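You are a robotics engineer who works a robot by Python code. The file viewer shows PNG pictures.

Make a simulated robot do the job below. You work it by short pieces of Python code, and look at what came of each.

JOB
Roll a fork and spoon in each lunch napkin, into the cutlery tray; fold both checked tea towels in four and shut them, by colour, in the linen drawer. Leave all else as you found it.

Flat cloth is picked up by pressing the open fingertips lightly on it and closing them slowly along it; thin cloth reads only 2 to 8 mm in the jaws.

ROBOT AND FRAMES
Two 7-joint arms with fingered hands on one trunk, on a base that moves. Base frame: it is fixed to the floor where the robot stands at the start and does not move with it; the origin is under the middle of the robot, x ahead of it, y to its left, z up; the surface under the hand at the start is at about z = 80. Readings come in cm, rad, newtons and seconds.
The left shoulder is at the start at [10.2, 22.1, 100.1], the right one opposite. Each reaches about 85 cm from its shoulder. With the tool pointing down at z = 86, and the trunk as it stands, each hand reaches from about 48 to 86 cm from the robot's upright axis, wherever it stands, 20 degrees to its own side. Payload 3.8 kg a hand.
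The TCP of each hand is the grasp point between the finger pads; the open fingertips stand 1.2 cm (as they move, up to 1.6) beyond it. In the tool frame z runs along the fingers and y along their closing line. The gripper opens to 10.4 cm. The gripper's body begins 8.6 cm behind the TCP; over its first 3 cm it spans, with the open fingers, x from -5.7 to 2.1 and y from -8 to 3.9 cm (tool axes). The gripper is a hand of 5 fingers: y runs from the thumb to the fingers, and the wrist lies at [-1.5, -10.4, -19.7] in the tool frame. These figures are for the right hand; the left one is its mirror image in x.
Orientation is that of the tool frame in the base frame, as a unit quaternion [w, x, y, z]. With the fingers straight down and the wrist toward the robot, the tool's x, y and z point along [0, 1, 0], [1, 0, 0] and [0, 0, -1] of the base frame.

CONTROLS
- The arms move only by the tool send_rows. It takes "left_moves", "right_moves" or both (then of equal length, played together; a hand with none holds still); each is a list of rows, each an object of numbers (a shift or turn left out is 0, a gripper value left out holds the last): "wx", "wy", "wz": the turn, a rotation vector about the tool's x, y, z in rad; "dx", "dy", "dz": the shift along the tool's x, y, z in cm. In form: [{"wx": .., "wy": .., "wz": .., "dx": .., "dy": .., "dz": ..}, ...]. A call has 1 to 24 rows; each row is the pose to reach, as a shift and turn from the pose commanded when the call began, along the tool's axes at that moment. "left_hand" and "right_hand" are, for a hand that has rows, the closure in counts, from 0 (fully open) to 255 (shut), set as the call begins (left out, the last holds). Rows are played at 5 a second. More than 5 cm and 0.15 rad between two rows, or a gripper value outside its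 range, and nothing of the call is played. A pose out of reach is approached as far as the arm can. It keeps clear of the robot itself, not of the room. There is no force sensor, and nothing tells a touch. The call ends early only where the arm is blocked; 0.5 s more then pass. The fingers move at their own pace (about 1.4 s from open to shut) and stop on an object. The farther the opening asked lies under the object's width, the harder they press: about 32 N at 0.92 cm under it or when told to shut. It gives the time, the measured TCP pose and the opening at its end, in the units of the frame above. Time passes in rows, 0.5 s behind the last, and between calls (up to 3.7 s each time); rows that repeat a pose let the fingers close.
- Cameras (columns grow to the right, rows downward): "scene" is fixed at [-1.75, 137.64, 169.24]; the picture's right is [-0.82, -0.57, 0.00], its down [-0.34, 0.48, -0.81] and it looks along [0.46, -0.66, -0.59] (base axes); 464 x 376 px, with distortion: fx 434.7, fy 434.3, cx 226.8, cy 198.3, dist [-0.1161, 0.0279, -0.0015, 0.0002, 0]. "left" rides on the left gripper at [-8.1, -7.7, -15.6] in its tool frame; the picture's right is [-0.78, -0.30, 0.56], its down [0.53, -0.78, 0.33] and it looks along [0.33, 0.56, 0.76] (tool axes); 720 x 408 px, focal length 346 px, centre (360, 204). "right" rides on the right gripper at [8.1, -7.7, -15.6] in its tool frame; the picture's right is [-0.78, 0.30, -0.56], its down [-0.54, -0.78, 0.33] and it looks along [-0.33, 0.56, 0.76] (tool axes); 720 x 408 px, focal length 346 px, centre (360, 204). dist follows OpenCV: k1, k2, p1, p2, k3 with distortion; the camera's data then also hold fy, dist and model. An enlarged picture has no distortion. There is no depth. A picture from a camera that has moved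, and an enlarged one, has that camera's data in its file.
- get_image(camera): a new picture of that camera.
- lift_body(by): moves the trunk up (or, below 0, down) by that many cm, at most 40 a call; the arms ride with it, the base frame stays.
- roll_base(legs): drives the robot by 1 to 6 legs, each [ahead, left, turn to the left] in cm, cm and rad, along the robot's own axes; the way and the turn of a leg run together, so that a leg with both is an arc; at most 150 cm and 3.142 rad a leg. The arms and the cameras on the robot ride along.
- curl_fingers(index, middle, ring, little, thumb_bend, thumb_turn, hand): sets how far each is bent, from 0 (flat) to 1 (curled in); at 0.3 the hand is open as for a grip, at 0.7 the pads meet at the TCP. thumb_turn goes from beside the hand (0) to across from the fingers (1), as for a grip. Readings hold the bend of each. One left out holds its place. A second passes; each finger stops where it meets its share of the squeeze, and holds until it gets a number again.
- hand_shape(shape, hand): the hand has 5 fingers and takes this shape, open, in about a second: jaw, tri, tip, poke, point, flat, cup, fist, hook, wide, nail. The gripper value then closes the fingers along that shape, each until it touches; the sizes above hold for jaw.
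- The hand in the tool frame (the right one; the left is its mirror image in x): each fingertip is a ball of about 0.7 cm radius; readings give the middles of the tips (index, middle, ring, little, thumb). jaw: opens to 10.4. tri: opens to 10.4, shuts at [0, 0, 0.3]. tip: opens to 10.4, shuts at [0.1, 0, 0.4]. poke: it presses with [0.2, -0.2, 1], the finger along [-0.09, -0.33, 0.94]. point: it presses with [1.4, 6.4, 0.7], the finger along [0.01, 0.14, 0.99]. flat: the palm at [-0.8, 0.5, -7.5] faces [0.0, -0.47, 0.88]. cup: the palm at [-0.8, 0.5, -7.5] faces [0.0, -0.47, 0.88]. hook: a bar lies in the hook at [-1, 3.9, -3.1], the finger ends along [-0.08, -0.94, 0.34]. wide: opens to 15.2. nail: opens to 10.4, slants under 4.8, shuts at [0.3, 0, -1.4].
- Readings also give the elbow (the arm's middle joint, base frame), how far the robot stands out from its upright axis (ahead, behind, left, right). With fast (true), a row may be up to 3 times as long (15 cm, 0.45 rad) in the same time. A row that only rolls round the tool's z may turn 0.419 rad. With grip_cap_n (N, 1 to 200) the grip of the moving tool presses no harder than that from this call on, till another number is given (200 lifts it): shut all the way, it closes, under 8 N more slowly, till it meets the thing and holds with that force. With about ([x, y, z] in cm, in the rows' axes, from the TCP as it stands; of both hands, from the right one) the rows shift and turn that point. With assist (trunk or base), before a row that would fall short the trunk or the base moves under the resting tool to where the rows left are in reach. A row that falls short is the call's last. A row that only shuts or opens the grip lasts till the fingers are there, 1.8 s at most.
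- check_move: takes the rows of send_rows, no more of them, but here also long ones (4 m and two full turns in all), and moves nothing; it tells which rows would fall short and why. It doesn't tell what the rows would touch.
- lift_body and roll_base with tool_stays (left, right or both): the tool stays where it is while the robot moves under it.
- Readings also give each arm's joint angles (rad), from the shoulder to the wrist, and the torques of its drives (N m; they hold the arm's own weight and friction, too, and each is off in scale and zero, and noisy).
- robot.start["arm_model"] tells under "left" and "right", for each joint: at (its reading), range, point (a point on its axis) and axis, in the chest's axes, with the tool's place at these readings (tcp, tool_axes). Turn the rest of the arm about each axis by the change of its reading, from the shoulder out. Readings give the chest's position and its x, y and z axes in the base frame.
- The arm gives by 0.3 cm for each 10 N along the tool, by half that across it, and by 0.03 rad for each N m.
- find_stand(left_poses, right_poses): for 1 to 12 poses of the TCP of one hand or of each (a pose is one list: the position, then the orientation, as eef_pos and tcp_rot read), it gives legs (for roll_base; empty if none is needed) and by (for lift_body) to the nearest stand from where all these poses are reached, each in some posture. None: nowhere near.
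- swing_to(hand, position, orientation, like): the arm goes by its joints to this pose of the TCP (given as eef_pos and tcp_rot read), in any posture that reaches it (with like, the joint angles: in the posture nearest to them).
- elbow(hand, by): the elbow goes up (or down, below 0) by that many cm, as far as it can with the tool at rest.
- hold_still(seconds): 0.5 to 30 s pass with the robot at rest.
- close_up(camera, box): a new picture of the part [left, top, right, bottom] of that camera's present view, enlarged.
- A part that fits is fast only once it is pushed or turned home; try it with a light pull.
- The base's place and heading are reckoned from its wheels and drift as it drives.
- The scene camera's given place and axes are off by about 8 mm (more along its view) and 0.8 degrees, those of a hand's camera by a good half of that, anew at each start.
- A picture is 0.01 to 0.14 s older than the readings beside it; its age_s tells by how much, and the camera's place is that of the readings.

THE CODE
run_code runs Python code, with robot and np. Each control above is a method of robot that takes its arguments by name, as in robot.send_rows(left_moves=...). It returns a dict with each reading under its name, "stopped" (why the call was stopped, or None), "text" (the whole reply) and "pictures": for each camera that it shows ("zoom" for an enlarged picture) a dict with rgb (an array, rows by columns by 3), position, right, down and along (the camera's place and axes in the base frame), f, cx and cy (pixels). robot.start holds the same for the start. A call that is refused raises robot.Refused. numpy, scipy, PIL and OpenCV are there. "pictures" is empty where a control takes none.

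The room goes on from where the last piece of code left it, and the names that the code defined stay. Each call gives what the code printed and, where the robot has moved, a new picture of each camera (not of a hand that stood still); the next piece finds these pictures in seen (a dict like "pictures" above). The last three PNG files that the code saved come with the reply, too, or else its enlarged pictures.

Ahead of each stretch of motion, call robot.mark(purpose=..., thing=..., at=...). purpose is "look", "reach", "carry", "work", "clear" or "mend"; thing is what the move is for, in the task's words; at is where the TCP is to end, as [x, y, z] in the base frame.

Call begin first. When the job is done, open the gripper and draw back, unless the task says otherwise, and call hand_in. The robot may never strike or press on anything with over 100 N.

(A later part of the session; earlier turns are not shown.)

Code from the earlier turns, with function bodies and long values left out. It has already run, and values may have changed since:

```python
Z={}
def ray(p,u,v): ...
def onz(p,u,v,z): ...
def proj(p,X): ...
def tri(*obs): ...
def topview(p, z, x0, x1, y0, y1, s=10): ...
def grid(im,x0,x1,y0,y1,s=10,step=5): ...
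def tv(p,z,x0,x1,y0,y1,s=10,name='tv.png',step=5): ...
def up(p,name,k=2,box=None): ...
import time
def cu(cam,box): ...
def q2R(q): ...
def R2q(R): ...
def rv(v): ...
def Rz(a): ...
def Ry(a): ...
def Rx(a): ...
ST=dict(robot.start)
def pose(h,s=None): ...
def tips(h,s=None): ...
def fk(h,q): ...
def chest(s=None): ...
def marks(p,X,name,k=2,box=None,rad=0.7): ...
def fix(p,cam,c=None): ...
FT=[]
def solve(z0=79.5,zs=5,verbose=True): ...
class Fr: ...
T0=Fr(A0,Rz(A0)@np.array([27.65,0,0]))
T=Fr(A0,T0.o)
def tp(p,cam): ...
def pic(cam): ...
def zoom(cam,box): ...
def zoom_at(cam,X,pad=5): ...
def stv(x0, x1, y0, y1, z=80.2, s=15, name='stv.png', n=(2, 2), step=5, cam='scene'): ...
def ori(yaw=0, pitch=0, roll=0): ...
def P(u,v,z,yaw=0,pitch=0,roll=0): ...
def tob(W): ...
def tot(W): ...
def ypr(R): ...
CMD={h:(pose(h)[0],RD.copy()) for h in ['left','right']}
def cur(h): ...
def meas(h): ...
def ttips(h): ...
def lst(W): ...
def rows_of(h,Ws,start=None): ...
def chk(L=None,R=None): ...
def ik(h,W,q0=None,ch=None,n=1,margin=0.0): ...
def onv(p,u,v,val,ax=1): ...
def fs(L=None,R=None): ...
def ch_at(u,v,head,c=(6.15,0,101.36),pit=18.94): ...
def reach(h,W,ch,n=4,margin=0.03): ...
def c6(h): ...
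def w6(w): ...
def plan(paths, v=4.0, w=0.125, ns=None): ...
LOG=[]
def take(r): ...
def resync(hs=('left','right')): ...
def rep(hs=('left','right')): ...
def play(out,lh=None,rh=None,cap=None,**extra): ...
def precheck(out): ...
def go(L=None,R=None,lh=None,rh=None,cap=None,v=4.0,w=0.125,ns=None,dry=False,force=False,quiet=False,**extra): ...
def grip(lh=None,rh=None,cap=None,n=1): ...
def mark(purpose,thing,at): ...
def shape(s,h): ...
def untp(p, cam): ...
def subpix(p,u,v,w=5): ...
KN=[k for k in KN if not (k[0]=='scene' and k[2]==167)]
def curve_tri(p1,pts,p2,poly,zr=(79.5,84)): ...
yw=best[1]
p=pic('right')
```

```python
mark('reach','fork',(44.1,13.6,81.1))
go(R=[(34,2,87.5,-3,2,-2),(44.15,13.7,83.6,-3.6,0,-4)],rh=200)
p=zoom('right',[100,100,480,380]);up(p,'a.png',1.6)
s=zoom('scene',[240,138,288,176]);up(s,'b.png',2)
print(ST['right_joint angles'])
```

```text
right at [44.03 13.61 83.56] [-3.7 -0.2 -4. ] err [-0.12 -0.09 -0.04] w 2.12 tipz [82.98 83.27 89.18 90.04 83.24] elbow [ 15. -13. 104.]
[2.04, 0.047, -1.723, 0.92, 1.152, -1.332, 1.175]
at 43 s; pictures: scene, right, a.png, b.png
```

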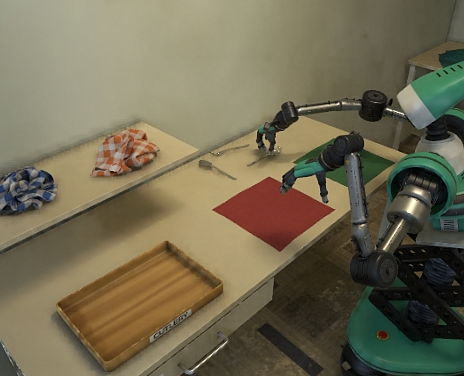

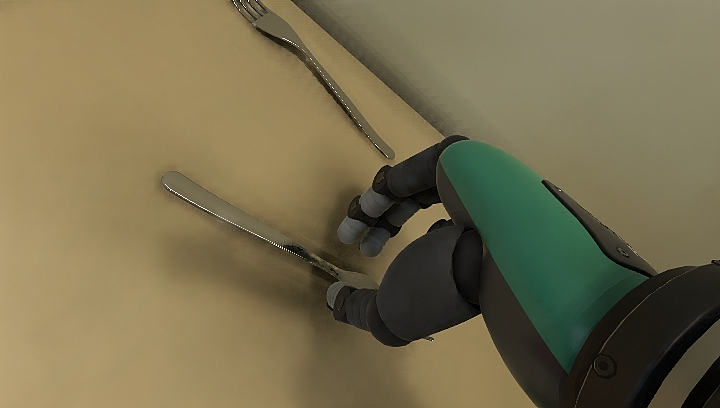

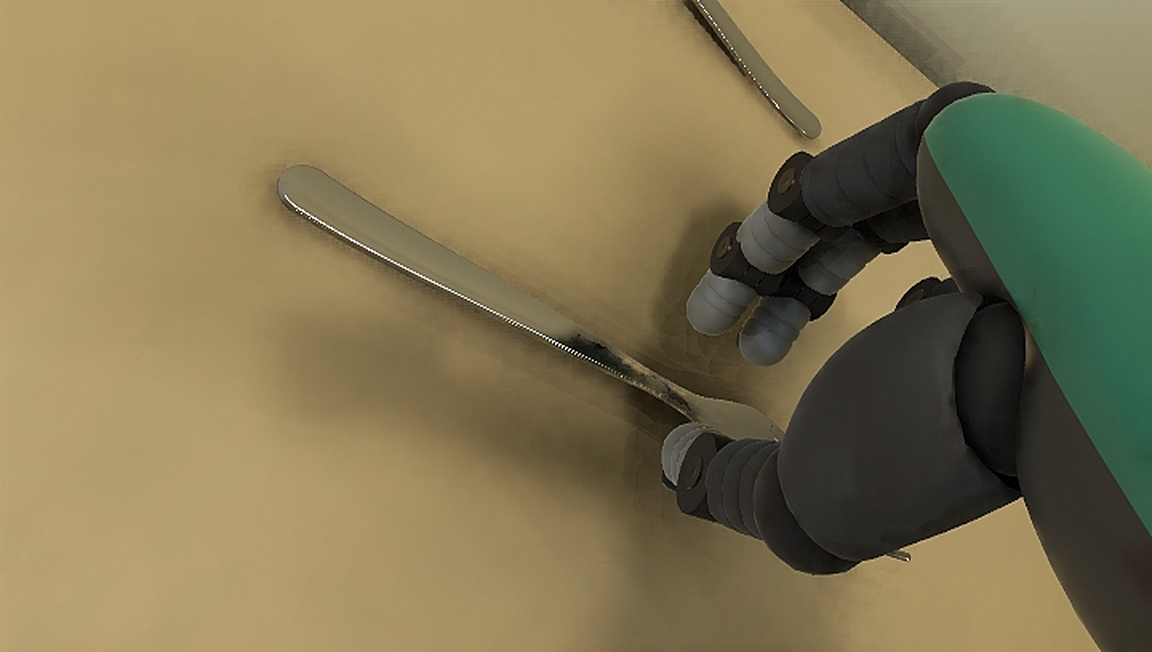

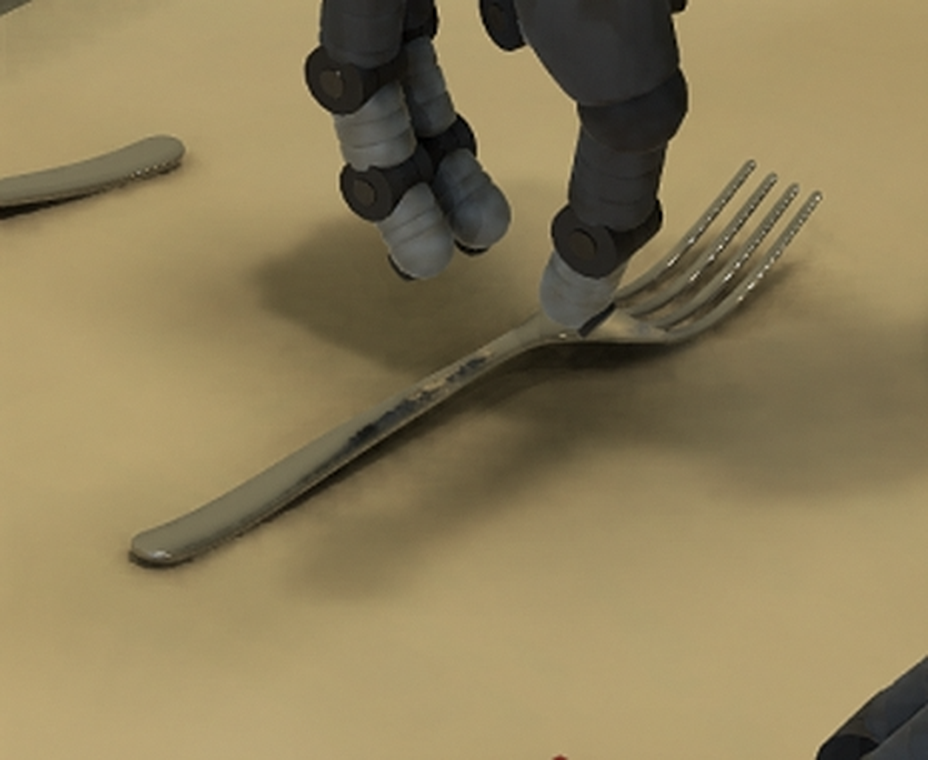

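```python
tr=tips('right');sr=untp(s,'scene');pr=untp(p,'right')
for i,(u,v) in {0:(422,247),1:(482,220),4:(575,295)}.items(): KN.append(('scene',sr,u/2,v/2,tr[i],3))
for i,(u,v) in {0:(712,310),1:(764,341)}.items(): KN.append(('right',pr,u/1.6,v/1.6,tr[i],4))
FT.append(([('scene',sr,410/1,96.5,2),('right',pr,910/1.6,556/1.6,2)],None))
FT.append(([('scene',sr,77,273,3),('right',pr,298/1.6,185/1.6,3)],0.35))
FT.append(([('scene',sr,85,73,3),('right',pr,812/1.6,127/1.6,3)],0.35))
ZT=solve()
s=tp(sr,'scene');p=tp(pr,'right')
print('end',tri((s,77,273),(p,298/1.6,185/1.6)),'neck',tri((s,262,166),(p,688/1.6,403/1.6)), onz(p,278/1.6,180/1.6,80.3))
```

```text
{'scene': array([-0.34, -0.28,  0.97,  1.22,  0.96,  1.46]), 'left': array([ 0.16,  0.07, -0.17, -0.76,  0.29, -0.36]), 'right': array([ 0.16, -0.03, -0.58, -0.16,  0.69,  0.58])} 
zt 79.9183380641013 0.11573745717207963 
 [-0.6 -0.5  1.   1.2  1.   1.5  0.4  0.2 -0.3 -1.3  0.5 -0.6  0.5 -0.1 -1.2 -0.3  1.1  1.   0.1  0.2  0.  -0.1 -0.1 -0.3 -0.4  0.2 -0.4  0.1 -0.1  0.1 -0.2
 -0.4  0.  -0.2  0.2 -0.2 -0.9  0.7  0.2 -0.   0.1 -0.1 -0.5 -0.2  1.3  0.  -0.7  0.5 -0.4 -0.8  0.1  0.   0.7  0.4  0.8 -0.3 -0.   0.8  0.4  0.1 -1.6 -0.2
  1.   0.8  0.3  0.5 -0.3 -0.  -0.4 -0.4 -0.1 -0.3 -0.1  0.1 -0.1  0.5 -0.2  0.  -0.2 -0.2  0.3 -0.6 -0.1 -0.1 -0.2 -0.5 -0.1 -0.1  0.4  0.2  0.1  0.2  0.1
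  0.1  0.2 -0.1 -0.  -0.1 -0.   0.  -0.2  0.1  0.2  0.1  0.2  0.  -0.  -0.1 -0.  -0.2  0.2  0.3  0.3  0.1] 
 [[70.55 41.34 80.07]
 [41.16 47.37 80.1 ]
 [64.91 11.66 80.03]
 [62.35 -2.97 80.06]
 [75.7   9.85 80.3 ]
 [84.44 -5.61 80.3 ]
 [74.09 20.77 80.33]
 [35.32 17.77 80.09]
 [38.03 10.38 80.22]
 [70.27 -9.   81.66]
 [75.67  9.64 80.26]
 [84.53 -5.24 80.28]]
end (array([44.84, 23.78, 80.25]), [0.02, 0.02]) neck (array([44.13, 13.12, 81.29]), [0.07, 0.07]) [44.69 24.15 80.3 ]
at 43 s; pictures: none, as the robot has not moved
```

```python
go(R=[(44.25,14.05,81.12,-3.6,0,-2)],v=1.0)
grip(rh=255,cap=8)
print(ST['right_fingertips'])
mark('carry','fork',(25,-6,83.5))
go(R=[(44.25,14.05,83.3,-3.6,-6,-2)],v=0.7)
print(ST['right_fingertips'])
p=zoom('right',[100,100,480,380]);up(p,'a.png',1.6)
s=zoom('scene',[240,138,288,176]);up(s,'b.png',2)
```

```text
right at [44.26 13.95 81.14] [-3.7  0.  -2.2] err [ 0.01 -0.1   0.02] w 2.13 tipz [80.6  80.83 86.69 87.51 80.81] elbow [ 15. -13. 103.]
right at [44.24 13.96 81.17] [-3.6  0.  -2.2] err [-0.01 -0.09  0.05] w 0.5 tipz [80.76 80.81 86.72 87.54 80.89] elbow [ 15. -13. 102.]
[[0.96, 1.01, 0.37], [-0.9, 0.94, 0.4], [-2.44, -0.69, -5.46], [-3.57, -0.75, -6.24], [-0.01, -1.24, 0.28]]
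right at [44.22 13.89 83.27] [-3.8 -5.9 -2.1] err [-0.03 -0.16 -0.03] w 0.0 tipz [82.71 82.82 89.6  90.29 82.98] elbow [ 15. -12. 103.]
[[0.8, 0.78, 0.45], [-0.84, 0.73, 0.41], [-2.41, -0.66, -6.21], [-3.63, -0.71, -6.85], [0.06, -1.01, 0.39]]
at 46 s; pictures: scene, right, a.png, b.png
```

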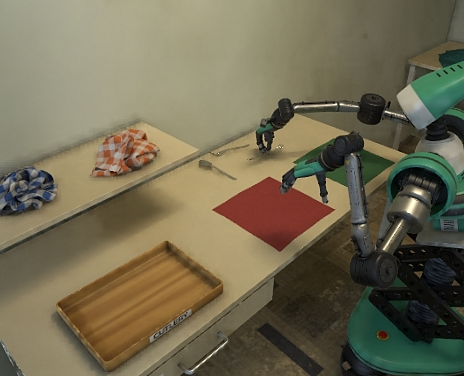

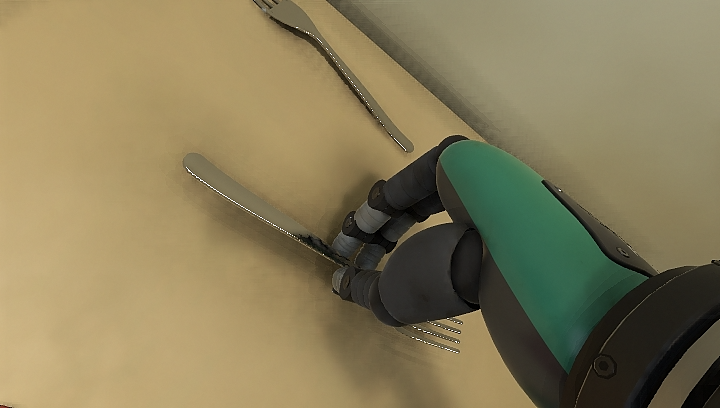

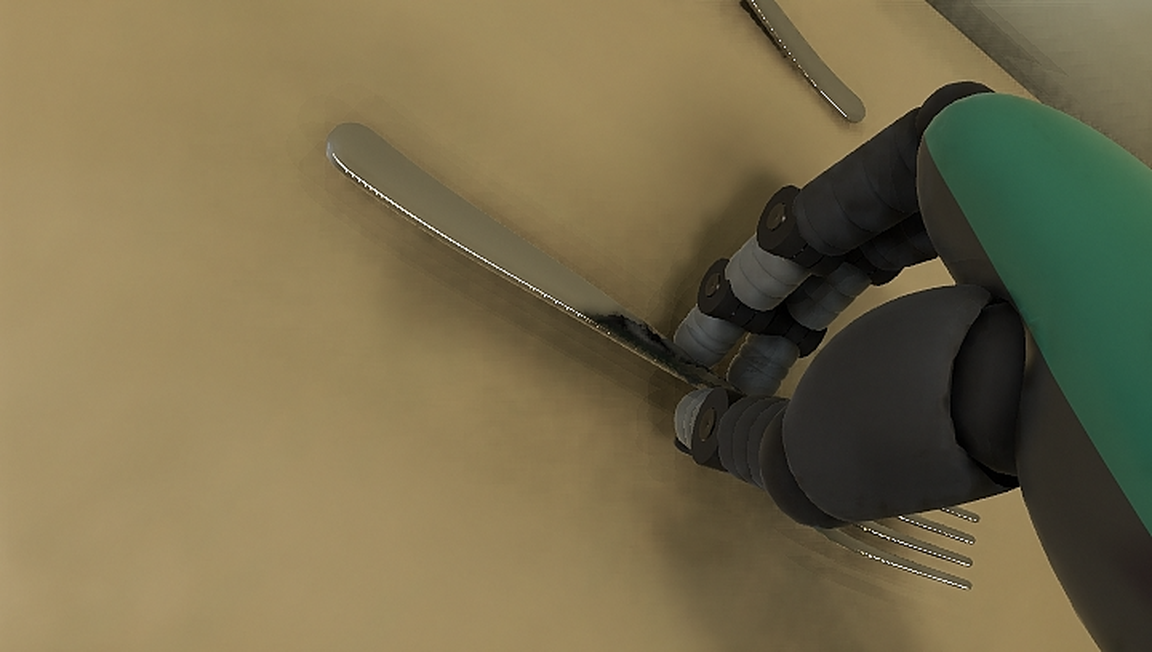

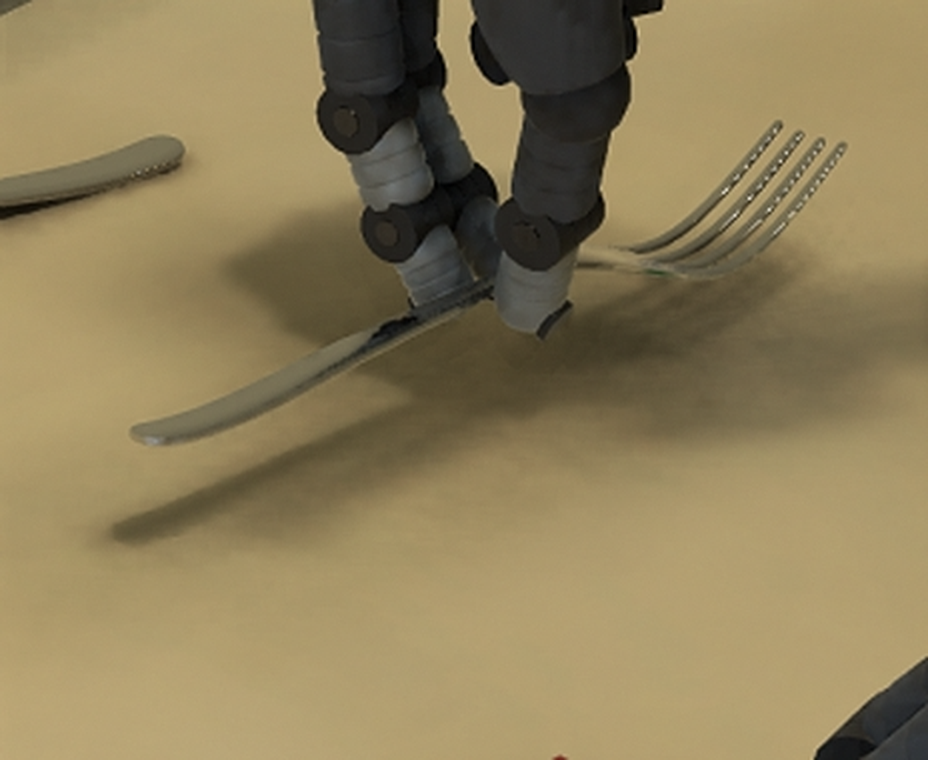

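```python
e=tri((p,345/1.6,140/1.6),(s,152/2,432/2))[0];t1=tri((p,970/1.6,586/1.6),(s,843/2,146/2))[0];t2=tri((p,978/1.6,519/1.6),(s,779/2,124/2))[0]
pm,Rm=meas('right');eT=Rm.T@(e-pm);tT=Rm.T@((t1+t2)/2-pm);print(e,t1,t2,eT,tT)
def ang(v): return np.degrees(np.arctan2(-v[0],v[1]))
yw=min((abs(ang(ori(y,0,-3)@(eT-tT))-7.5),y) for y in np.arange(-20,20,.25))[1];print(yw)
W=np.array([24.75,-6.5,82.9]);print(W+ori(yw,0,-3)@eT,W+ori(yw,0,-3)@tT)
mark('carry','fork',W)
go(R=[(42,12,86,-2,-3,-3),(26,-5,86.2,yw,0,-3),(24.75,-6.4,84.0,yw,0,-3)],v=[2.5,3.5,1.5])
print(ST['right_fingertips'])
p=zoom('right',[60,100,500,380]);up(p,'a.png',1.6)
```

```text
[45.22 23.72 82.86] [42.74  4.11 82.85] [44.73  3.84 82.53] [ 9.88  0.39 -0.  ] [-9.9   0.23  0.93]
8.0
[23.77  3.33 82.38] [ 26.36 -16.31  82.49]
right at [24.74 -6.66 84.  ] [ 7.9 -0.2 -3. ] err [-0.01 -0.26  0.  ] w 0.0 tipz [83.51 83.62 90.6  91.29 83.69] elbow [  7. -41. 105.]
[[0.8, 0.78, 0.45], [-0.8, 0.7, 0.42], [-2.41, -0.4, -6.48], [-3.71, -0.52, -7.1], [0.1, -1.0, 0.31]]
at 48 s; pictures: scene, right, a.png
```

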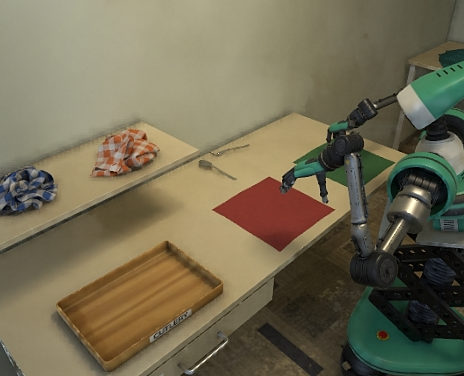

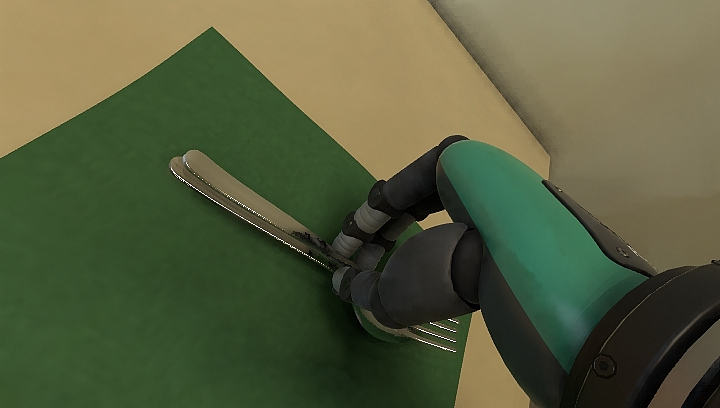

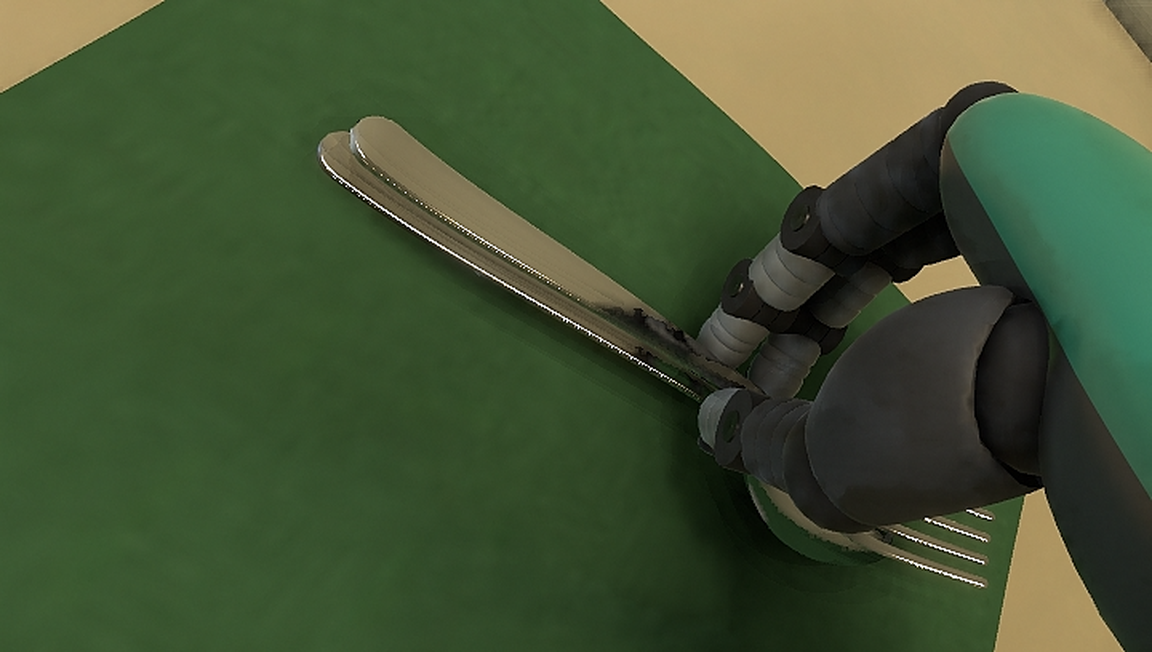

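```python
go(R=[(24.5,-6.1,82.75,yw,0,-1)],v=0.6)
mark('clear','fork',(24.5,-6.1,88))
grip(rh=195,cap=200)
go(R=[(24.6,-6.1,88,yw,0,0)],v=2)
p=zoom('right',[60,100,500,400]);up(p,'a.png',1.6)
tv(pic('right'),80.8,10,40,-25,15,s=22,name='b.png')
```

```text
right at [24.45 -6.33 82.86] [ 8.  -0.1 -1.1] err [-0.05 -0.23  0.11] w 0.0 tipz [82.39 82.45 89.38 90.03 82.55] elbow [  7. -41. 104.]
right at [24.47 -6.34 82.89] [ 8.  -0.1 -1.1] err [-0.03 -0.24  0.14] w 2.54 tipz [82.5  82.5  88.49 89.23 82.58] elbow [  7. -41. 104.]
right at [24.43 -6.07 88.08] [ 8.  -0.2  0.1] err [-0.17  0.03  0.08] w 2.54 tipz [87.7  87.67 93.59 94.35 87.78] elbow [  6. -41. 105.]
at 52 s; pictures: scene, right, a.png, b.png
```

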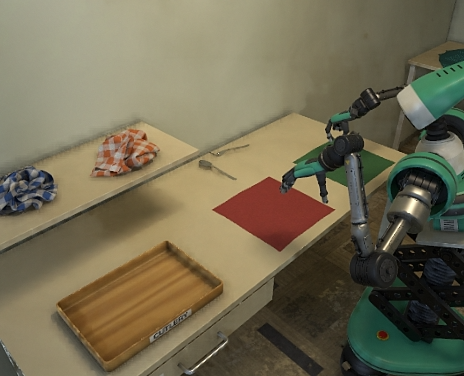

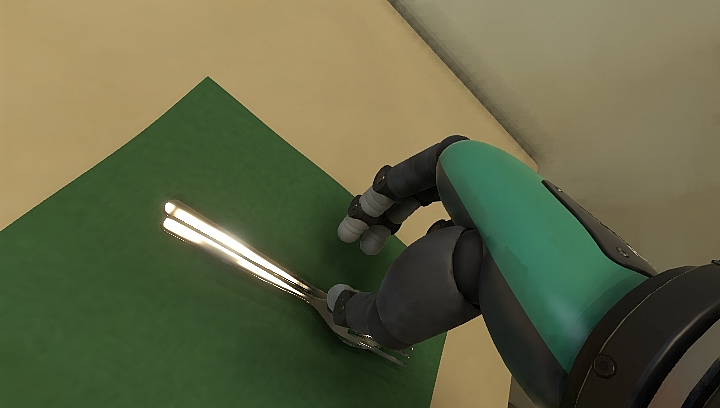

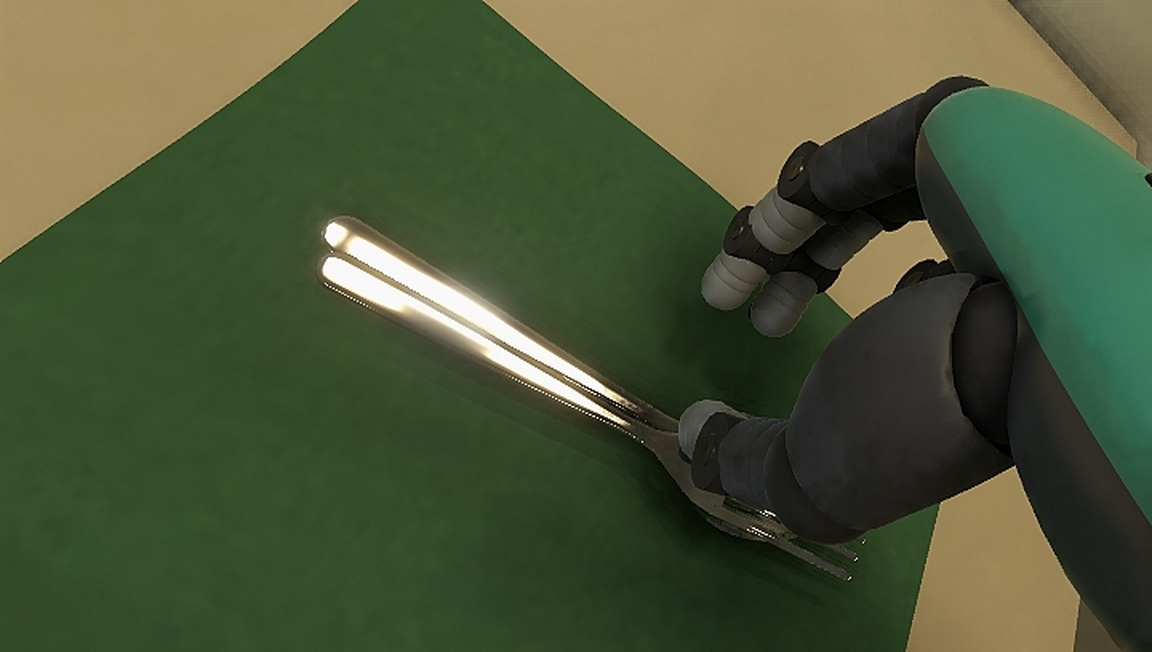

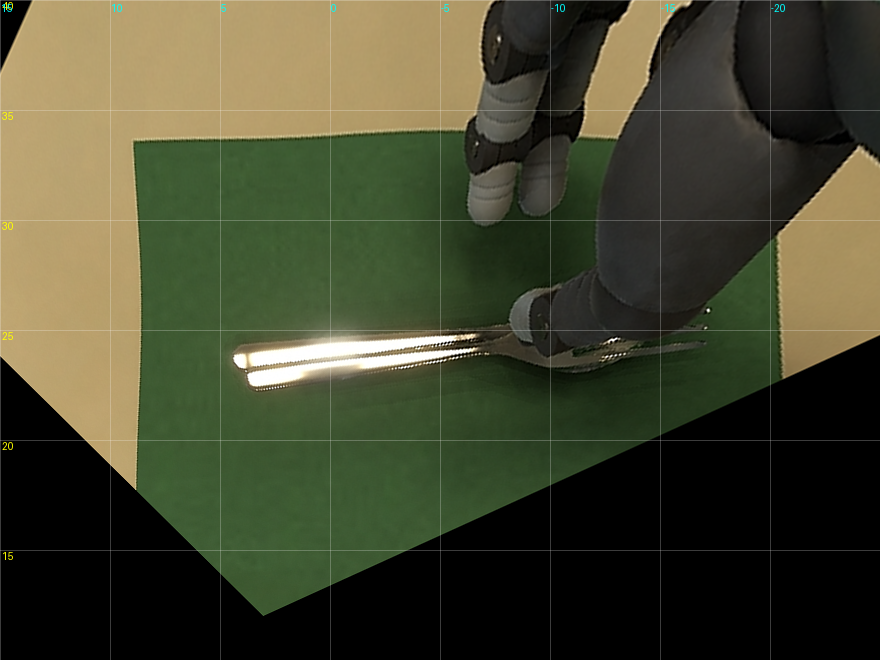

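```python
rb=Z['rb']
for nm,(u,v) in dict(apron_lo=(640,340),apron_hi=(668,240),plate=(752,350),sc1=(615,510),sc2=(690,380),basefront=(550,600),base_side=(800,755)).items():
    print(nm,[T0.b(onv(rb,u/2,v/2,val)).round(1) for val in (-15,0,15,30)])
s=zoom('scene',[360,20,464,140]);up(s,'a.png',2)
s2=zoom('scene',[340,130,464,300]);up(s2,'b.png',2)
sc=pic('scene')
print([onz(sc,408,62,z) for z in (60,75,80)],onz(sc,396,150,0))
```

```text
apron_lo [array([ 25.2, -20.1,  45.7]), array([22.6, -4.3, 58.1]), array([20. , 11.4, 70.5]), array([17.3, 27.2, 82.9])]
apron_hi [array([ 24.9, -20.1,  64.8]), array([22.3, -4.3, 75.2]), array([19.7, 11.5, 85.7]), array([17.1, 27.3, 96.2])]
plate [array([  9.6, -17.1,  53.2]), array([ 8.6, -1.7, 64.8]), array([ 7.5, 13.8, 76.5]), array([ 6.5, 29.3, 88.1])]
sc1 [array([ 22.2, -19.6,   9.9]), array([19.9, -3.8, 25.9]), array([17.6, 11.9, 41.9]), array([15.3, 27.6, 57.9])]
sc2 [array([ 16.5, -18.5,  43. ]), array([14.8, -2.8, 55.7]), array([13. , 12.8, 68.3]), array([11.3, 28.4, 81. ])]
basefront [array([ 29.4, -20.9, -20.2]), array([26.3, -5.1, -1.2]), array([23.3, 10.8, 17.8]), array([20.2, 26.7, 36.9])]
base_side [array([-16.3, -12.1, -18. ]), array([-14.7,   2.8,   0.8]), array([-13.2,  17.8,  19.7]), array([-11.6,  32.8,  38.5])]
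[array([  86.42, -216.65,   60.  ]), array([  67.01, -168.29,   75.  ]), array([  60.54, -152.17,   80.  ])] [  65.58 -179.53    0.  ]
at 52 s; pictures: a.png, b.png
```

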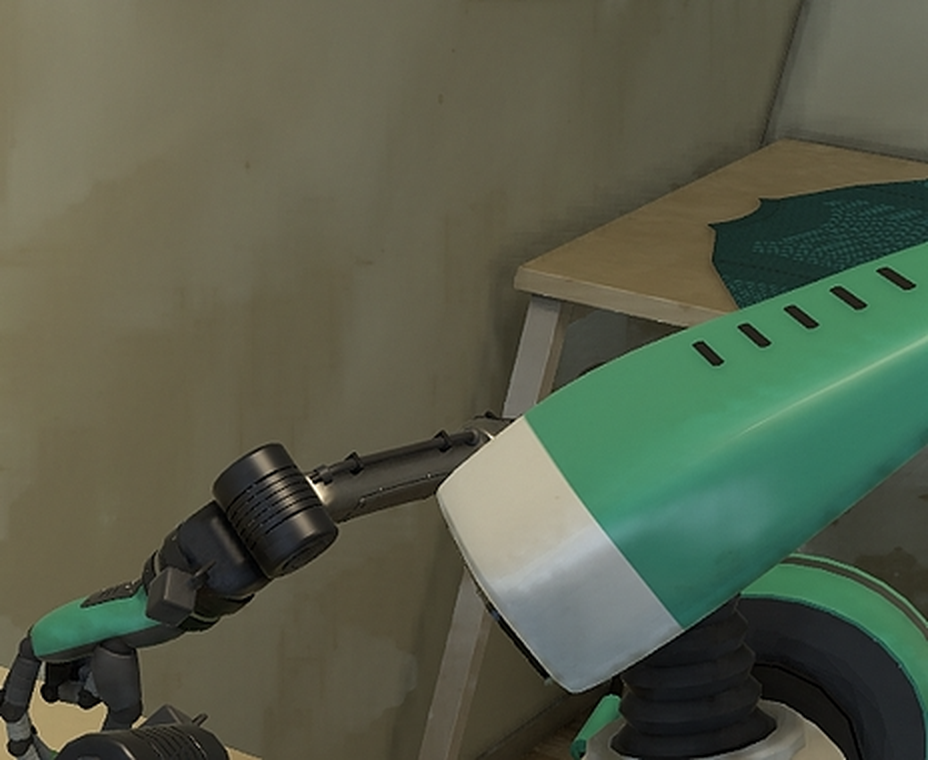

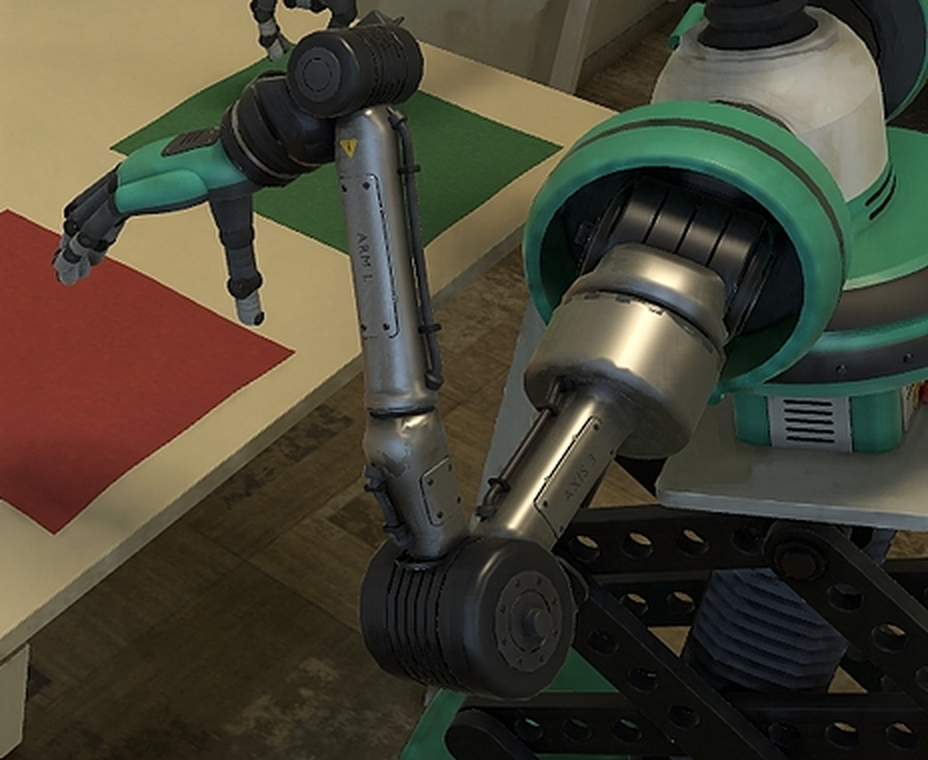

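```python
def reach2(h,W,ch,q0=None,n=3):
    b=ik(h,W,q0=q0,ch=ch,n=n,margin=0.05);q=b[0][1];return round(b[0][0],1)
for ub,c,pit in [(-43,(6.15,0,101.36),18.94),(-46,(6.15,0,101.36),18.94),(-40,(3.5,0,111.4),12)]:
    ch=ch_at(ub,-6,0,c,pit)
    print(ub,c,[(u,pt,reach2('right',P(u,-17.7,81.2,0,pt),ch)) for u,pt in [(4,0),(6,-20),(37,0),(37,-20),(25,-35),(25,30),(12,35),(18,40)]],
       [(u,pt,reach2('right',P(u,-7,81.2,0,pt),ch)) for u,pt in [(25,-35),(12,-35),(12,35),(18,40)]])
```

```text
-43 (6.15, 0, 101.36) [(4, 0, 0.0), (6, -20, 0.0), (37, 0, 0.0), (37, -20, 3.6), (25, -35, 0.0), (25, 30, 0.0), (12, 35, 0.0), (18, 40, 0.0)] [(25, -35, 1.2), (12, -35, 0.0), (12, 35, 0.0), (18, 40, 0.0)]
-46 (6.15, 0, 101.36) [(4, 0, 0.0), (6, -20, 0.0), (37, 0, 0.7), (37, -20, 5.7), (25, -35, 1.5), (25, 30, 0.0), (12, 35, 0.0), (18, 40, 0.0)] [(25, -35, 3.1), (12, -35, 0.0), (12, 35, 0.0), (18, 40, 0.0)]
-40 (3.5, 0, 111.4) [(4, 0, 0.0), (6, -20, 0.0), (37, 0, 0.0), (37, -20, 3.6), (25, -35, 0.0), (25, 30, 0.0), (12, 35, 0.0), (18, 40, 0.0)] [(25, -35, 1.1), (12, -35, 0.0), (12, 35, 0.0), (18, 40, 0.0)]
at 52 s; pictures: none, as the robot has not moved
```

```python
def basepose():
    x,y,a=ST['robot x, y, heading'];o=T.t([x,y,0]);return o[0],o[1],np.degrees(a)-T.ang
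def drive(legs,**kw):
    x,y,a=ST['robot x, y, heading']
    r=robot.roll_base(legs=legs,**kw);take(r)
    x2,y2,a2=ST['robot x, y, heading'];D=Rz(np.degrees(a2-a))
    for h in CMD:
        if kw.get('tool_stays') in (h,'both'): continue
        p,R=CMD[h];CMD[h]=(D@(p-[x,y,0])+[x2,y2,0],D@R)
    print('stopped',r['stopped'],'base',np.round(basepose(),2),'t',ST['t']);rep();return r
def leg_to(u,v,hd,frm=None):
    u0,v0,h0=frm or basepose();th=np.radians(hd-h0)
    D=Rz(-h0-np.degrees(th)/2)@np.array([u-u0,v-v0,0])/np.sinc(th/2/np.pi)
    return [float(D[0]),float(D[1]),float(th)]
print([(l['t'],l['right_gripper_width']) for l in LOG])
print(basepose(),leg_to(-42,-5.9,0))
mark('reach','green napkin',(32.6,-17.5,81))
r=drive([leg_to(-42,-5.9,0)])
```

```text
[(0.9, 10.22), (3.8, 3.35), (4.6, 3.35), (5.6, 3.35), (7.9, 0.1), (9.0, 0.0), (10.3, 0.0), (11.6, 3.09), (13.9, 0.58), (14.8, 1.97), (15.9, 0.67), (17.1, 0.39), (18.2, 1.9), (19.5, 0.12), (20.5, 1.69), (22.2, 1.7), (23.3, 1.7), (24.4, 1.25), (25.5, 0.13), (26.8, 0.0), (28.8, 5.7), (29.9, 5.71), (30.8, 4.05), (31.9, 2.22), (33.2, 1.04), (36.7, 0.54), (37.4, 0.54), (39.3, 6.99), (40.3, 6.98), (42.6, 2.12), (43.6, 2.13), (44.3, 0.5), (45.6, 0.0), (48.2, 0.0), (49.2, 0.0), (50.9, 2.54), (52.0, 2.54)]
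(np.float64(-27.355047571213596), np.float64(0.10771752296168806), np.float64(11.014591559026165)) [-15.17728684677167, -4.581524736131117, -0.19224088846738194]
stopped None base [-42.69  -5.86   0.24] t 53.5
left at [-4.19 33.41 97.7 ] [ 0.  -0.2 -0. ] err [ 0.76  0.04 -0.26] w 10.38 tipz [97.36 97.25 97.63 99.65 97.48] elbow [-30.  43.  89.]
right at [  7.81 -21.65  87.94] [-3.1 -0.3 -0. ] err [ 0.63  0.01 -0.06] w 2.54 tipz [87.56 87.53 93.46 94.22 87.64] elbow [-17. -52. 105.]
at 54 s; pictures: scene, right, left
```

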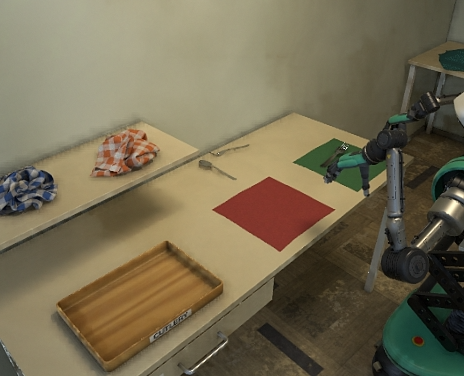

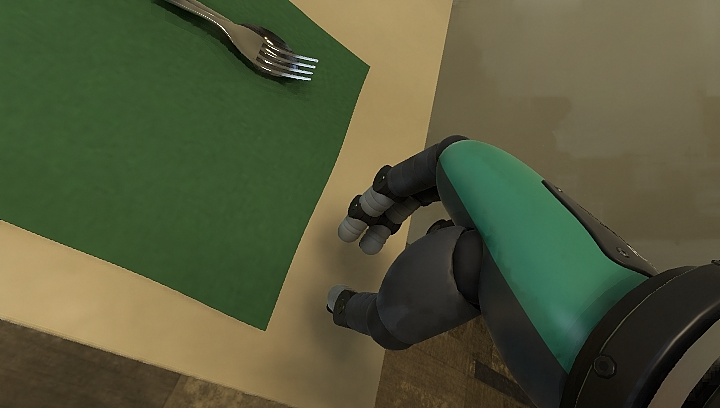

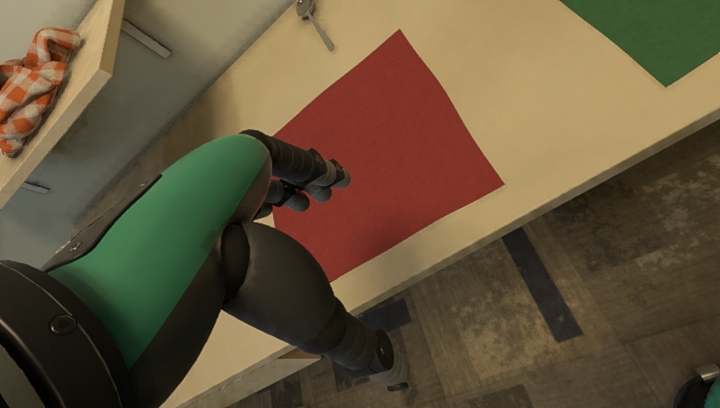

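```python
import re,ast
def getcmd(h):
    def q(dx=0,dy=0,dz=0):
        tx=robot.check_move(**{h+'_moves':[dict(dx=dx,dy=dy,dz=dz)]})['text']
        return np.array(ast.literal_eval(re.search(r'\(base frame\): (\[\[.*?\]\])',tx).group(1))).mean(0)
    a=q();x=(q(dx=300)-a)/300;z=(q(dz=300)-a)/300
    M=np.stack([x,np.cross(z,x),z],1);U,_,Vt=np.linalg.svd(M);R=U@Vt
    return a-R@np.array(ST[h+'_fingertips']).mean(0),R
for h in CMD:
    t0=time.time();g=getcmd(h);print(h,tot(g)[0],ypr(tot(g)[1]),'mine',c6(h),'meas',meas(h)[0],time.time()-t0)
print(ST['chest position'],ST['chest axes'],ST['robot x, y, heading'])
pl=pic('left');pr=pic('right')
print('red NR',onz(pl,*subpix(pl,504,184),80.07),'red FR',onz(pl,*subpix(pl,400,29),80.07),'green NL',onz(pl,*subpix(pl,666,86),80.07))
print('green NR',onz(pr,*subpix(pr,266,331),80.07),'green FR',onz(pr,*subpix(pr,370,67),80.07))
print('ref red',T0.t([35.32,17.77,80]),T0.t([64.91,11.66,80]),'green FL',T0.t([62.35,-2.97,80]))
im=stv(0,40,-25,15,z=80.07,s=20,n=(1,1),name='b.png')
```

```text
Traceback (most recent call last):
  File "code53", line 11, in <module>
    t0=time.time();g=getcmd(h);print(h,tot(g)[0],ypr(tot(g)[1]),'mine',c6(h),'meas',meas(h)[0],time.time()-t0)
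                     ~~~~~~^^^
  File "code53", line 7, in getcmd
    a=q();x=(q(dx=300)-a)/300;z=(q(dz=300)-a)/300
             ~^^^^^^^^
  File "code53", line 5, in q
    tx=robot.check_move(**{h+'_moves':[dict(dx=dx,dy=dy,dz=dz)]})['text']
       ~~~~~~~~~~~~~~~~^^^^^^^^^^^^^^^^^^^^^^^^^^^^^^^^^^^^^^^^^^
Refused: 300 is not a number from -150 to 150
at 54 s; pictures: scene
```

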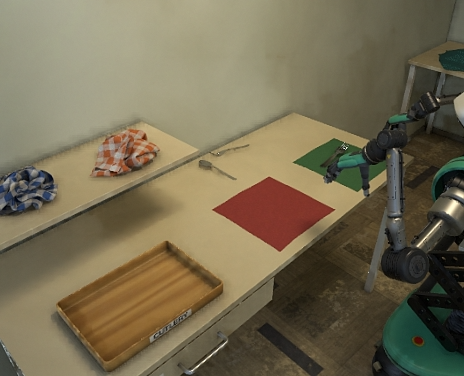

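```python
def getcmd(h,L=60):
    def q(dx=0,dy=0,dz=0):
        tx=robot.check_move(**{h+'_moves':[dict(dx=dx,dy=dy,dz=dz)]})['text']
        return np.array(ast.literal_eval(re.search(r'\(base frame\): (\[\[.*?\]\])',tx).group(1))).mean(0)
    a=q();x=(q(dx=L)-a)/L;z=(q(dz=L)-a)/L
    M=np.stack([x,np.cross(z,x),z],1);U,_,Vt=np.linalg.svd(M);R=U@Vt
    return a-R@np.array(ST[h+'_fingertips']).mean(0),R
for h in CMD:
    t0=time.time();g=getcmd(h);print(h,tot(g)[0],ypr(tot(g)[1]),'mine',c6(h),'meas',meas(h)[0],time.time()-t0)
print(ST['chest position'],ST['chest axes'],ST['robot x, y, heading'])
pl=pic('left');pr=pic('right')
print('red NR',onz(pl,*subpix(pl,504,184),80.07),'red FR',onz(pl,*subpix(pl,400,29),80.07),'green NL',onz(pl,*subpix(pl,666,86),80.07))
print('green NR',onz(pr,*subpix(pr,266,331),80.07),'green FR',onz(pr,*subpix(pr,370,67),80.07))
print('ref red',T0.t([35.32,17.77,80]),T0.t([64.91,11.66,80]),'green FL',T0.t([62.35,-2.97,80]))
im=stv(0,40,-25,15,z=80.07,s=20,n=(1,1),name='b.png')
```

```text
left [-4.43 33.26 97.92] [ 0.04 -0.09 -0.06] mine [-4.95 33.36 97.96  0.13 -0.    0.  ] meas [-4.19 33.41 97.7 ] 1.3041019439697266
right [  7.55 -21.69  88.08] [-2.93 -0.23 -0.02] mine [  7.19 -21.67  88.    -2.77  -0.     0.  ] meas [  7.81 -21.65  87.94] 1.1847686767578125
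[-9.21, -4.25, 101.51] [[0.9281, -0.178, -0.327], [0.1881, 0.9822, -0.001], [0.3213, -0.0606, 0.945]] [-15.88, -2.91, -0.186]
red NR [ 3.93 24.44 80.07] red FR [33.68 24.06 80.07] green NL [ 4.03  9.59 80.07]
green NR [  4.17 -20.74  80.07] green FR [ 33.95 -20.78  80.07]
ref red [ 3.67 24.13 80.  ] [33.88 23.72 80.  ] green FL [34.14  8.87 80.  ]
at 54 s; pictures: scene, b.png
```

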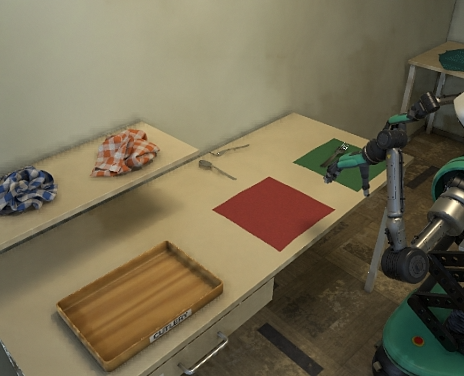

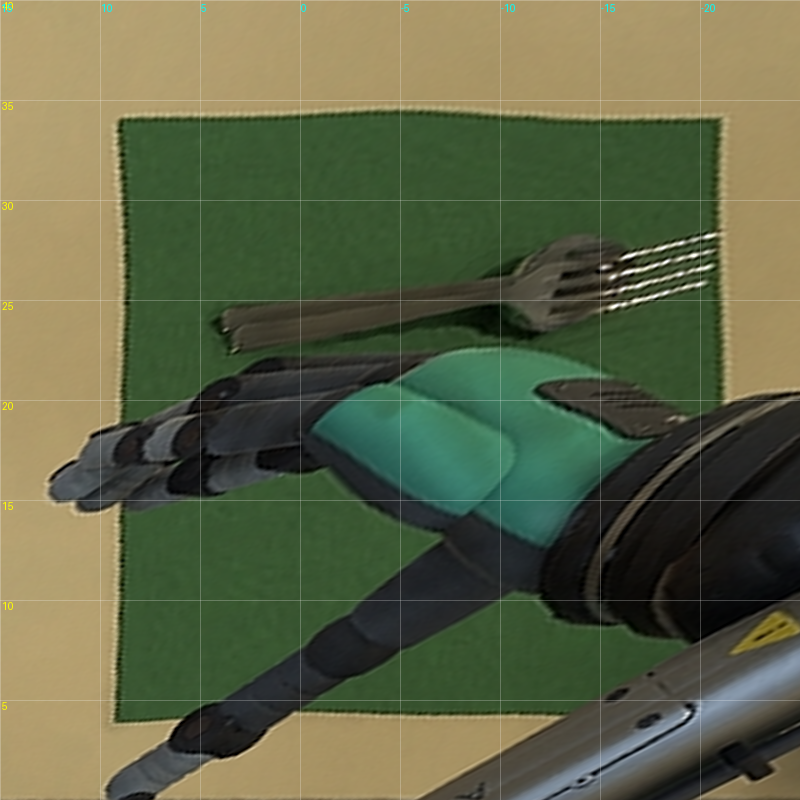

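```python
def resync(hs=('left','right')):
    for h in hs: CMD[h]=getcmd(h)
resync()
def drive(legs,**kw):
    r=robot.roll_base(legs=legs,**kw);take(r);resync()
    print('stopped',r['stopped'],'base',np.round(basepose(),2),'t',ST['t']);rep();return r
def lift(by,**kw):
    r=robot.lift_body(by=by,**kw);take(r);resync()
    print('stopped',r['stopped'],'chest',T.t(ST['chest position']),ST['chest axes'][0],'t',ST['t']);rep();return r
for yw in (50,60,70,80,90):
    out=plan({'right':[(22,-19,88,yw*.6),(32.6,-17.7,84,yw),(32.6,-17.7,80.9,yw)],'left':[(16,16,90,-yw*.6),(32.6,5.9,84,-yw),(32.6,5.9,80.9,-yw)]})
    print(yw,[l[:200] for l in precheck(out).split('\n') if 'fingertips' not in l])
```

```text
50 ['left hand would fall short: row 12, 13, 14 (row 12: joint 1, 2 at its end (1 is at the shoulder); short by 2.2 cm and 0.035 rad; another posture of the arm reaches the last pose; with assist the robot']
60 ['left hand would fall short: row 12, 13, 14 (row 12: joint 1, 2 at its end (1 is at the shoulder); short by 3.2 cm and 0.07 rad; another posture of the arm reaches the last pose; with assist the robot ']
70 ['left hand would fall short: row 11, 12, 13, 14 (row 11: joint 1, 2 at its end (1 is at the shoulder); short by 1.0 cm and 0.017 rad; the last pose is in reach with the trunk moved by -5.0 cm; with ass', 'right hand would fall short: row 13, 14 (row 13: the arm is stretched; short by 0.5 cm and 0.017 rad; the last pose is in reach with the trunk moved by -5.0 cm; with assist the robot looks for a place']
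80 ['left hand would fall short: row 11, 12, 13, 14 (row 11: joint 2 at its end (1 is at the shoulder); short by 2.0 cm and 0.052 rad; no clear posture reaches the last pose from here; it does with the bas', 'right hand would fall short: row 12, 13, 14 (row 12: the arm is stretched; short by 0.9 cm and 0.035 rad; the last pose is in reach with the trunk moved by -5.0 cm; with assist the robot looks for a p']
90 ['left hand would fall short: row 12, 13, 14, 15 (row 12: joint 2 at its end (1 is at the shoulder); short by 3.5 cm and 0.105 rad; no clear posture reaches the last pose from here; it does with the bas', 'right hand would fall short: row 12, 13, 14, 15 (row 12: the arm is stretched; short by 0.4 cm and 0.017 rad; no clear posture reaches the last pose from here; it does with the base 10.0 cm ahead and ']
at 54 s; pictures: scene
```

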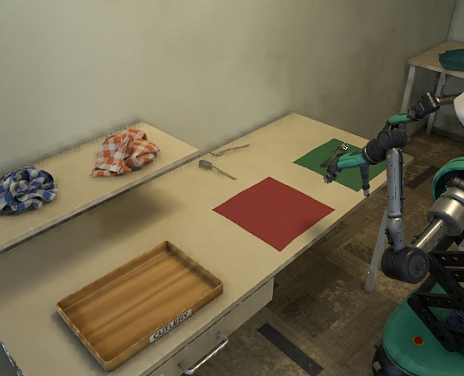

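```python
def short(tx): return [l[:220] for l in tx.split('\n') if 'fingertips' not in l]
for du in (4,5.5):
  for yw in (60,75):
    R=[(22,-19,88,yw*.6),(32.6,-17.7,84,yw),(32.6,-17.7,80.9,yw),(27,-17.7,86,yw),(21,-17.7,82,yw),(12,-17.7,88,yw),(5.3,-17.7,80.9,yw),(20,-17.7,93,yw),(35,-17.7,81.5,yw)]
    L=[(16,16,90,-yw*.6)]+[(a,5.9,c,-d) for a,b,c,d in R[1:]]
    out=plan({'right':[(a-du,b,c,d) for a,b,c,d in R],'left':[(a-du,b,c,d) for a,b,c,d in L]})
    print(du,yw,short(precheck(out)))
```

```text
4 60 ['left hand would fall short: row 9, 10, 23, 24 (row 9: joint 1, 2 at its end (1 is at the shoulder); short by 1.2 cm and 0.017 rad; another posture of the arm reaches the last pose; with assist the robot looks for a place']
4 75 ['left hand would fall short: row 8, 9, 10, 23, 24 (row 8: joint 2 at its end (1 is at the shoulder); short by 0.5 cm and 0.017 rad; another posture of the arm reaches the last pose; with assist the robot looks for a place']
5.5 60 ['left hand would fall short: row 24 (row 24: joint 1, 2 at its end (1 is at the shoulder); short by 2.6 cm and 0.0 rad; another posture of the arm reaches the last pose; with assist the robot looks for a place from which ']
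5.5 75 ['left hand would fall short: row 9, 10, 23, 24 (row 9: joint 1, 2 at its end (1 is at the shoulder); short by 1.7 cm and 0.035 rad; another posture of the arm reaches the last pose; with assist the robot looks for a place']
at 54 s; pictures: scene
```

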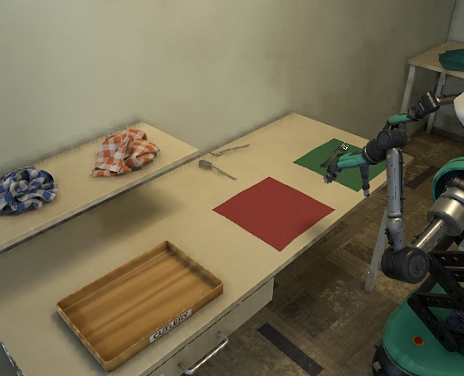

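```python
for du in (0,3.5):
  for via in [(18,28,90,-10),(20,22,88,0),(14,24,87,-40),(24,24,90,-50)]:
    yw=60
    R=[(22,-19,88,yw*.6),(32.6,-17.7,84,yw),(32.6,-17.7,80.9,yw),(27,-17.7,86,yw),(21,-17.7,82,yw),(12,-17.7,88,yw),(5.3,-17.7,80.9,yw),(20,-17.7,93,yw),(34.5,-17.7,81.5,yw)]
    L=[via]+[(a,5.9,c,-d) for a,b,c,d in R[1:]]
    out=plan({'right':[(a-du,b,c,d) for a,b,c,d in R],'left':[(a-du,b,c,d) for a,b,c,d in L]})
    print(du,via,[x[:130] for x in short(precheck(out))])
```

```text
0 (18, 28, 90, -10) ['left hand would fall short: row 9, 10, 11, 12, 23, 24 (row 9: joint 2 at its end (1 is at the shoulder); short by 2.7 cm and 0.105', 'right hand would fall short: row 24 (row 24: the arm is stretched; short by 0.5 cm and 0.0 rad; the last pose is in reach with the']
0 (20, 22, 88, 0) ['left hand would fall short: row 10, 11, 12, 13, 23, 24 (row 10: joint 2 at its end (1 is at the shoulder); short by 2.2 cm and 0.1']
0 (14, 24, 87, -40) ['left hand would fall short: row 24 (row 24: the arm is stretched; short by 0.7 cm and 0.0 rad; the last pose is in reach with the ', 'right hand would fall short: row 24 (row 24: the arm is stretched; short by 0.7 cm and 0.0 rad; the last pose is in reach with the']
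0 (24, 24, 90, -50) ['left hand would fall short: row 8, 9, 10, 11, 12, 23, 24 (row 8: joint 2 at its end (1 is at the shoulder); short by 0.6 cm and 0.', 'right hand would fall short: row 24 (row 24: the arm is stretched; short by 0.5 cm and 0.0 rad; the last pose is in reach with the']
3.5 (18, 28, 90, -10) ['left hand would fall short: row 10, 11, 23, 24 (row 10: joint 1, 2 at its end (1 is at the shoulder); short by 1.6 cm and 0.052 ra']
3.5 (20, 22, 88, 0) ['left hand would fall short: row 11, 12, 24 (row 11: joint 2 at its end (1 is at the shoulder); short by 1.3 cm and 0.087 rad; anot']
3.5 (14, 24, 87, -40) ['every row is in reach']
3.5 (24, 24, 90, -50) ['left hand would fall short: row 10, 11, 23, 24 (row 10: joint 1, 2 at its end (1 is at the shoulder); short by 3.1 cm and 0.017 ra']
at 54 s; pictures: scene
```

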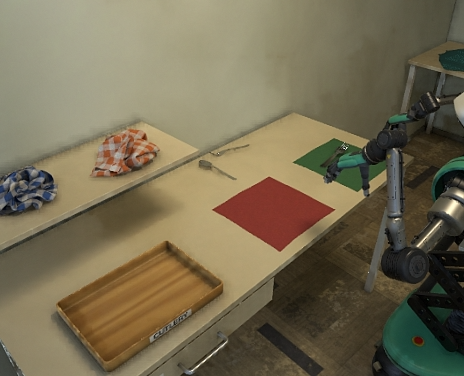

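```python
mark('reach','green napkin',(32.9,-17.6,81))
drive([[4.2,0,0]])
for via in [(17,24,87,-40),(14,24,87,-45),(12,22,87,-50)]:
    out=plan({'right':[(23,-21,87.5,40),(32.9,-17.6,83.2,68,2)],'left':[via,(32.9,5.9,83.2,-68,2)]})
    tx=precheck(out);print(via,short(tx))
    if 'short' not in tx: break
if 'short' not in tx:
    play(out,lh=167,rh=167,cap=200);rep()
    print(ST['left_fingertips'],ST['right_fingertips'],ST['left_joint angles'],ST['right_joint angles'])
```

```text
stopped None base [-38.26  -6.05  -0.04] t 54.9
left at [-0.09 33.33 97.83] [ 0. -0.  0.] err [ 0.14  0.08 -0.03] w 10.38 tipz [97.51 97.4  97.78 99.8  97.59] elbow [-26.  44.  89.]
right at [ 11.82 -21.76  87.88] [-3.1 -0.3  0.1] err [ 0.07 -0.12 -0.2 ] w 2.54 tipz [87.5  87.47 93.39 94.15 87.58] elbow [-12. -52. 105.]
(17, 24, 87, -40) ['every row is in reach']
left at [32.78  5.82 82.94] [-67.6   1.8  -0.3] err [-0.12 -0.08 -0.26] w 3.72 tipz [82.61 82.61 83.   84.23 82.61] elbow [-1. 24. 93.]
right at [ 33.01 -17.74  83.32] [68.   2.2 -0.1] err [ 0.11 -0.14  0.12] w 3.61 tipz [83.01 83.   88.8  89.56 82.95] elbow [ -1. -39. 100.]
[[-0.61, 2.5, 0.41], [1.06, 2.57, 0.41], [2.64, 2.57, 0.01], [4.3, 2.81, -1.22], [-0.04, -2.55, 0.25]] [[0.77, 2.57, 0.41], [-0.88, 2.52, 0.42], [-2.56, -0.73, -5.51], [-3.74, -0.81, -6.27], [0.03, -2.46, 0.28]] [1.571, 0.335, -0.691, 0.92, 1.326, -1.463, -0.817] [1.888, 0.494, -1.449, 0.918, 1.984, -1.173, -0.846]
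at 59 s; pictures: scene, right, left
```

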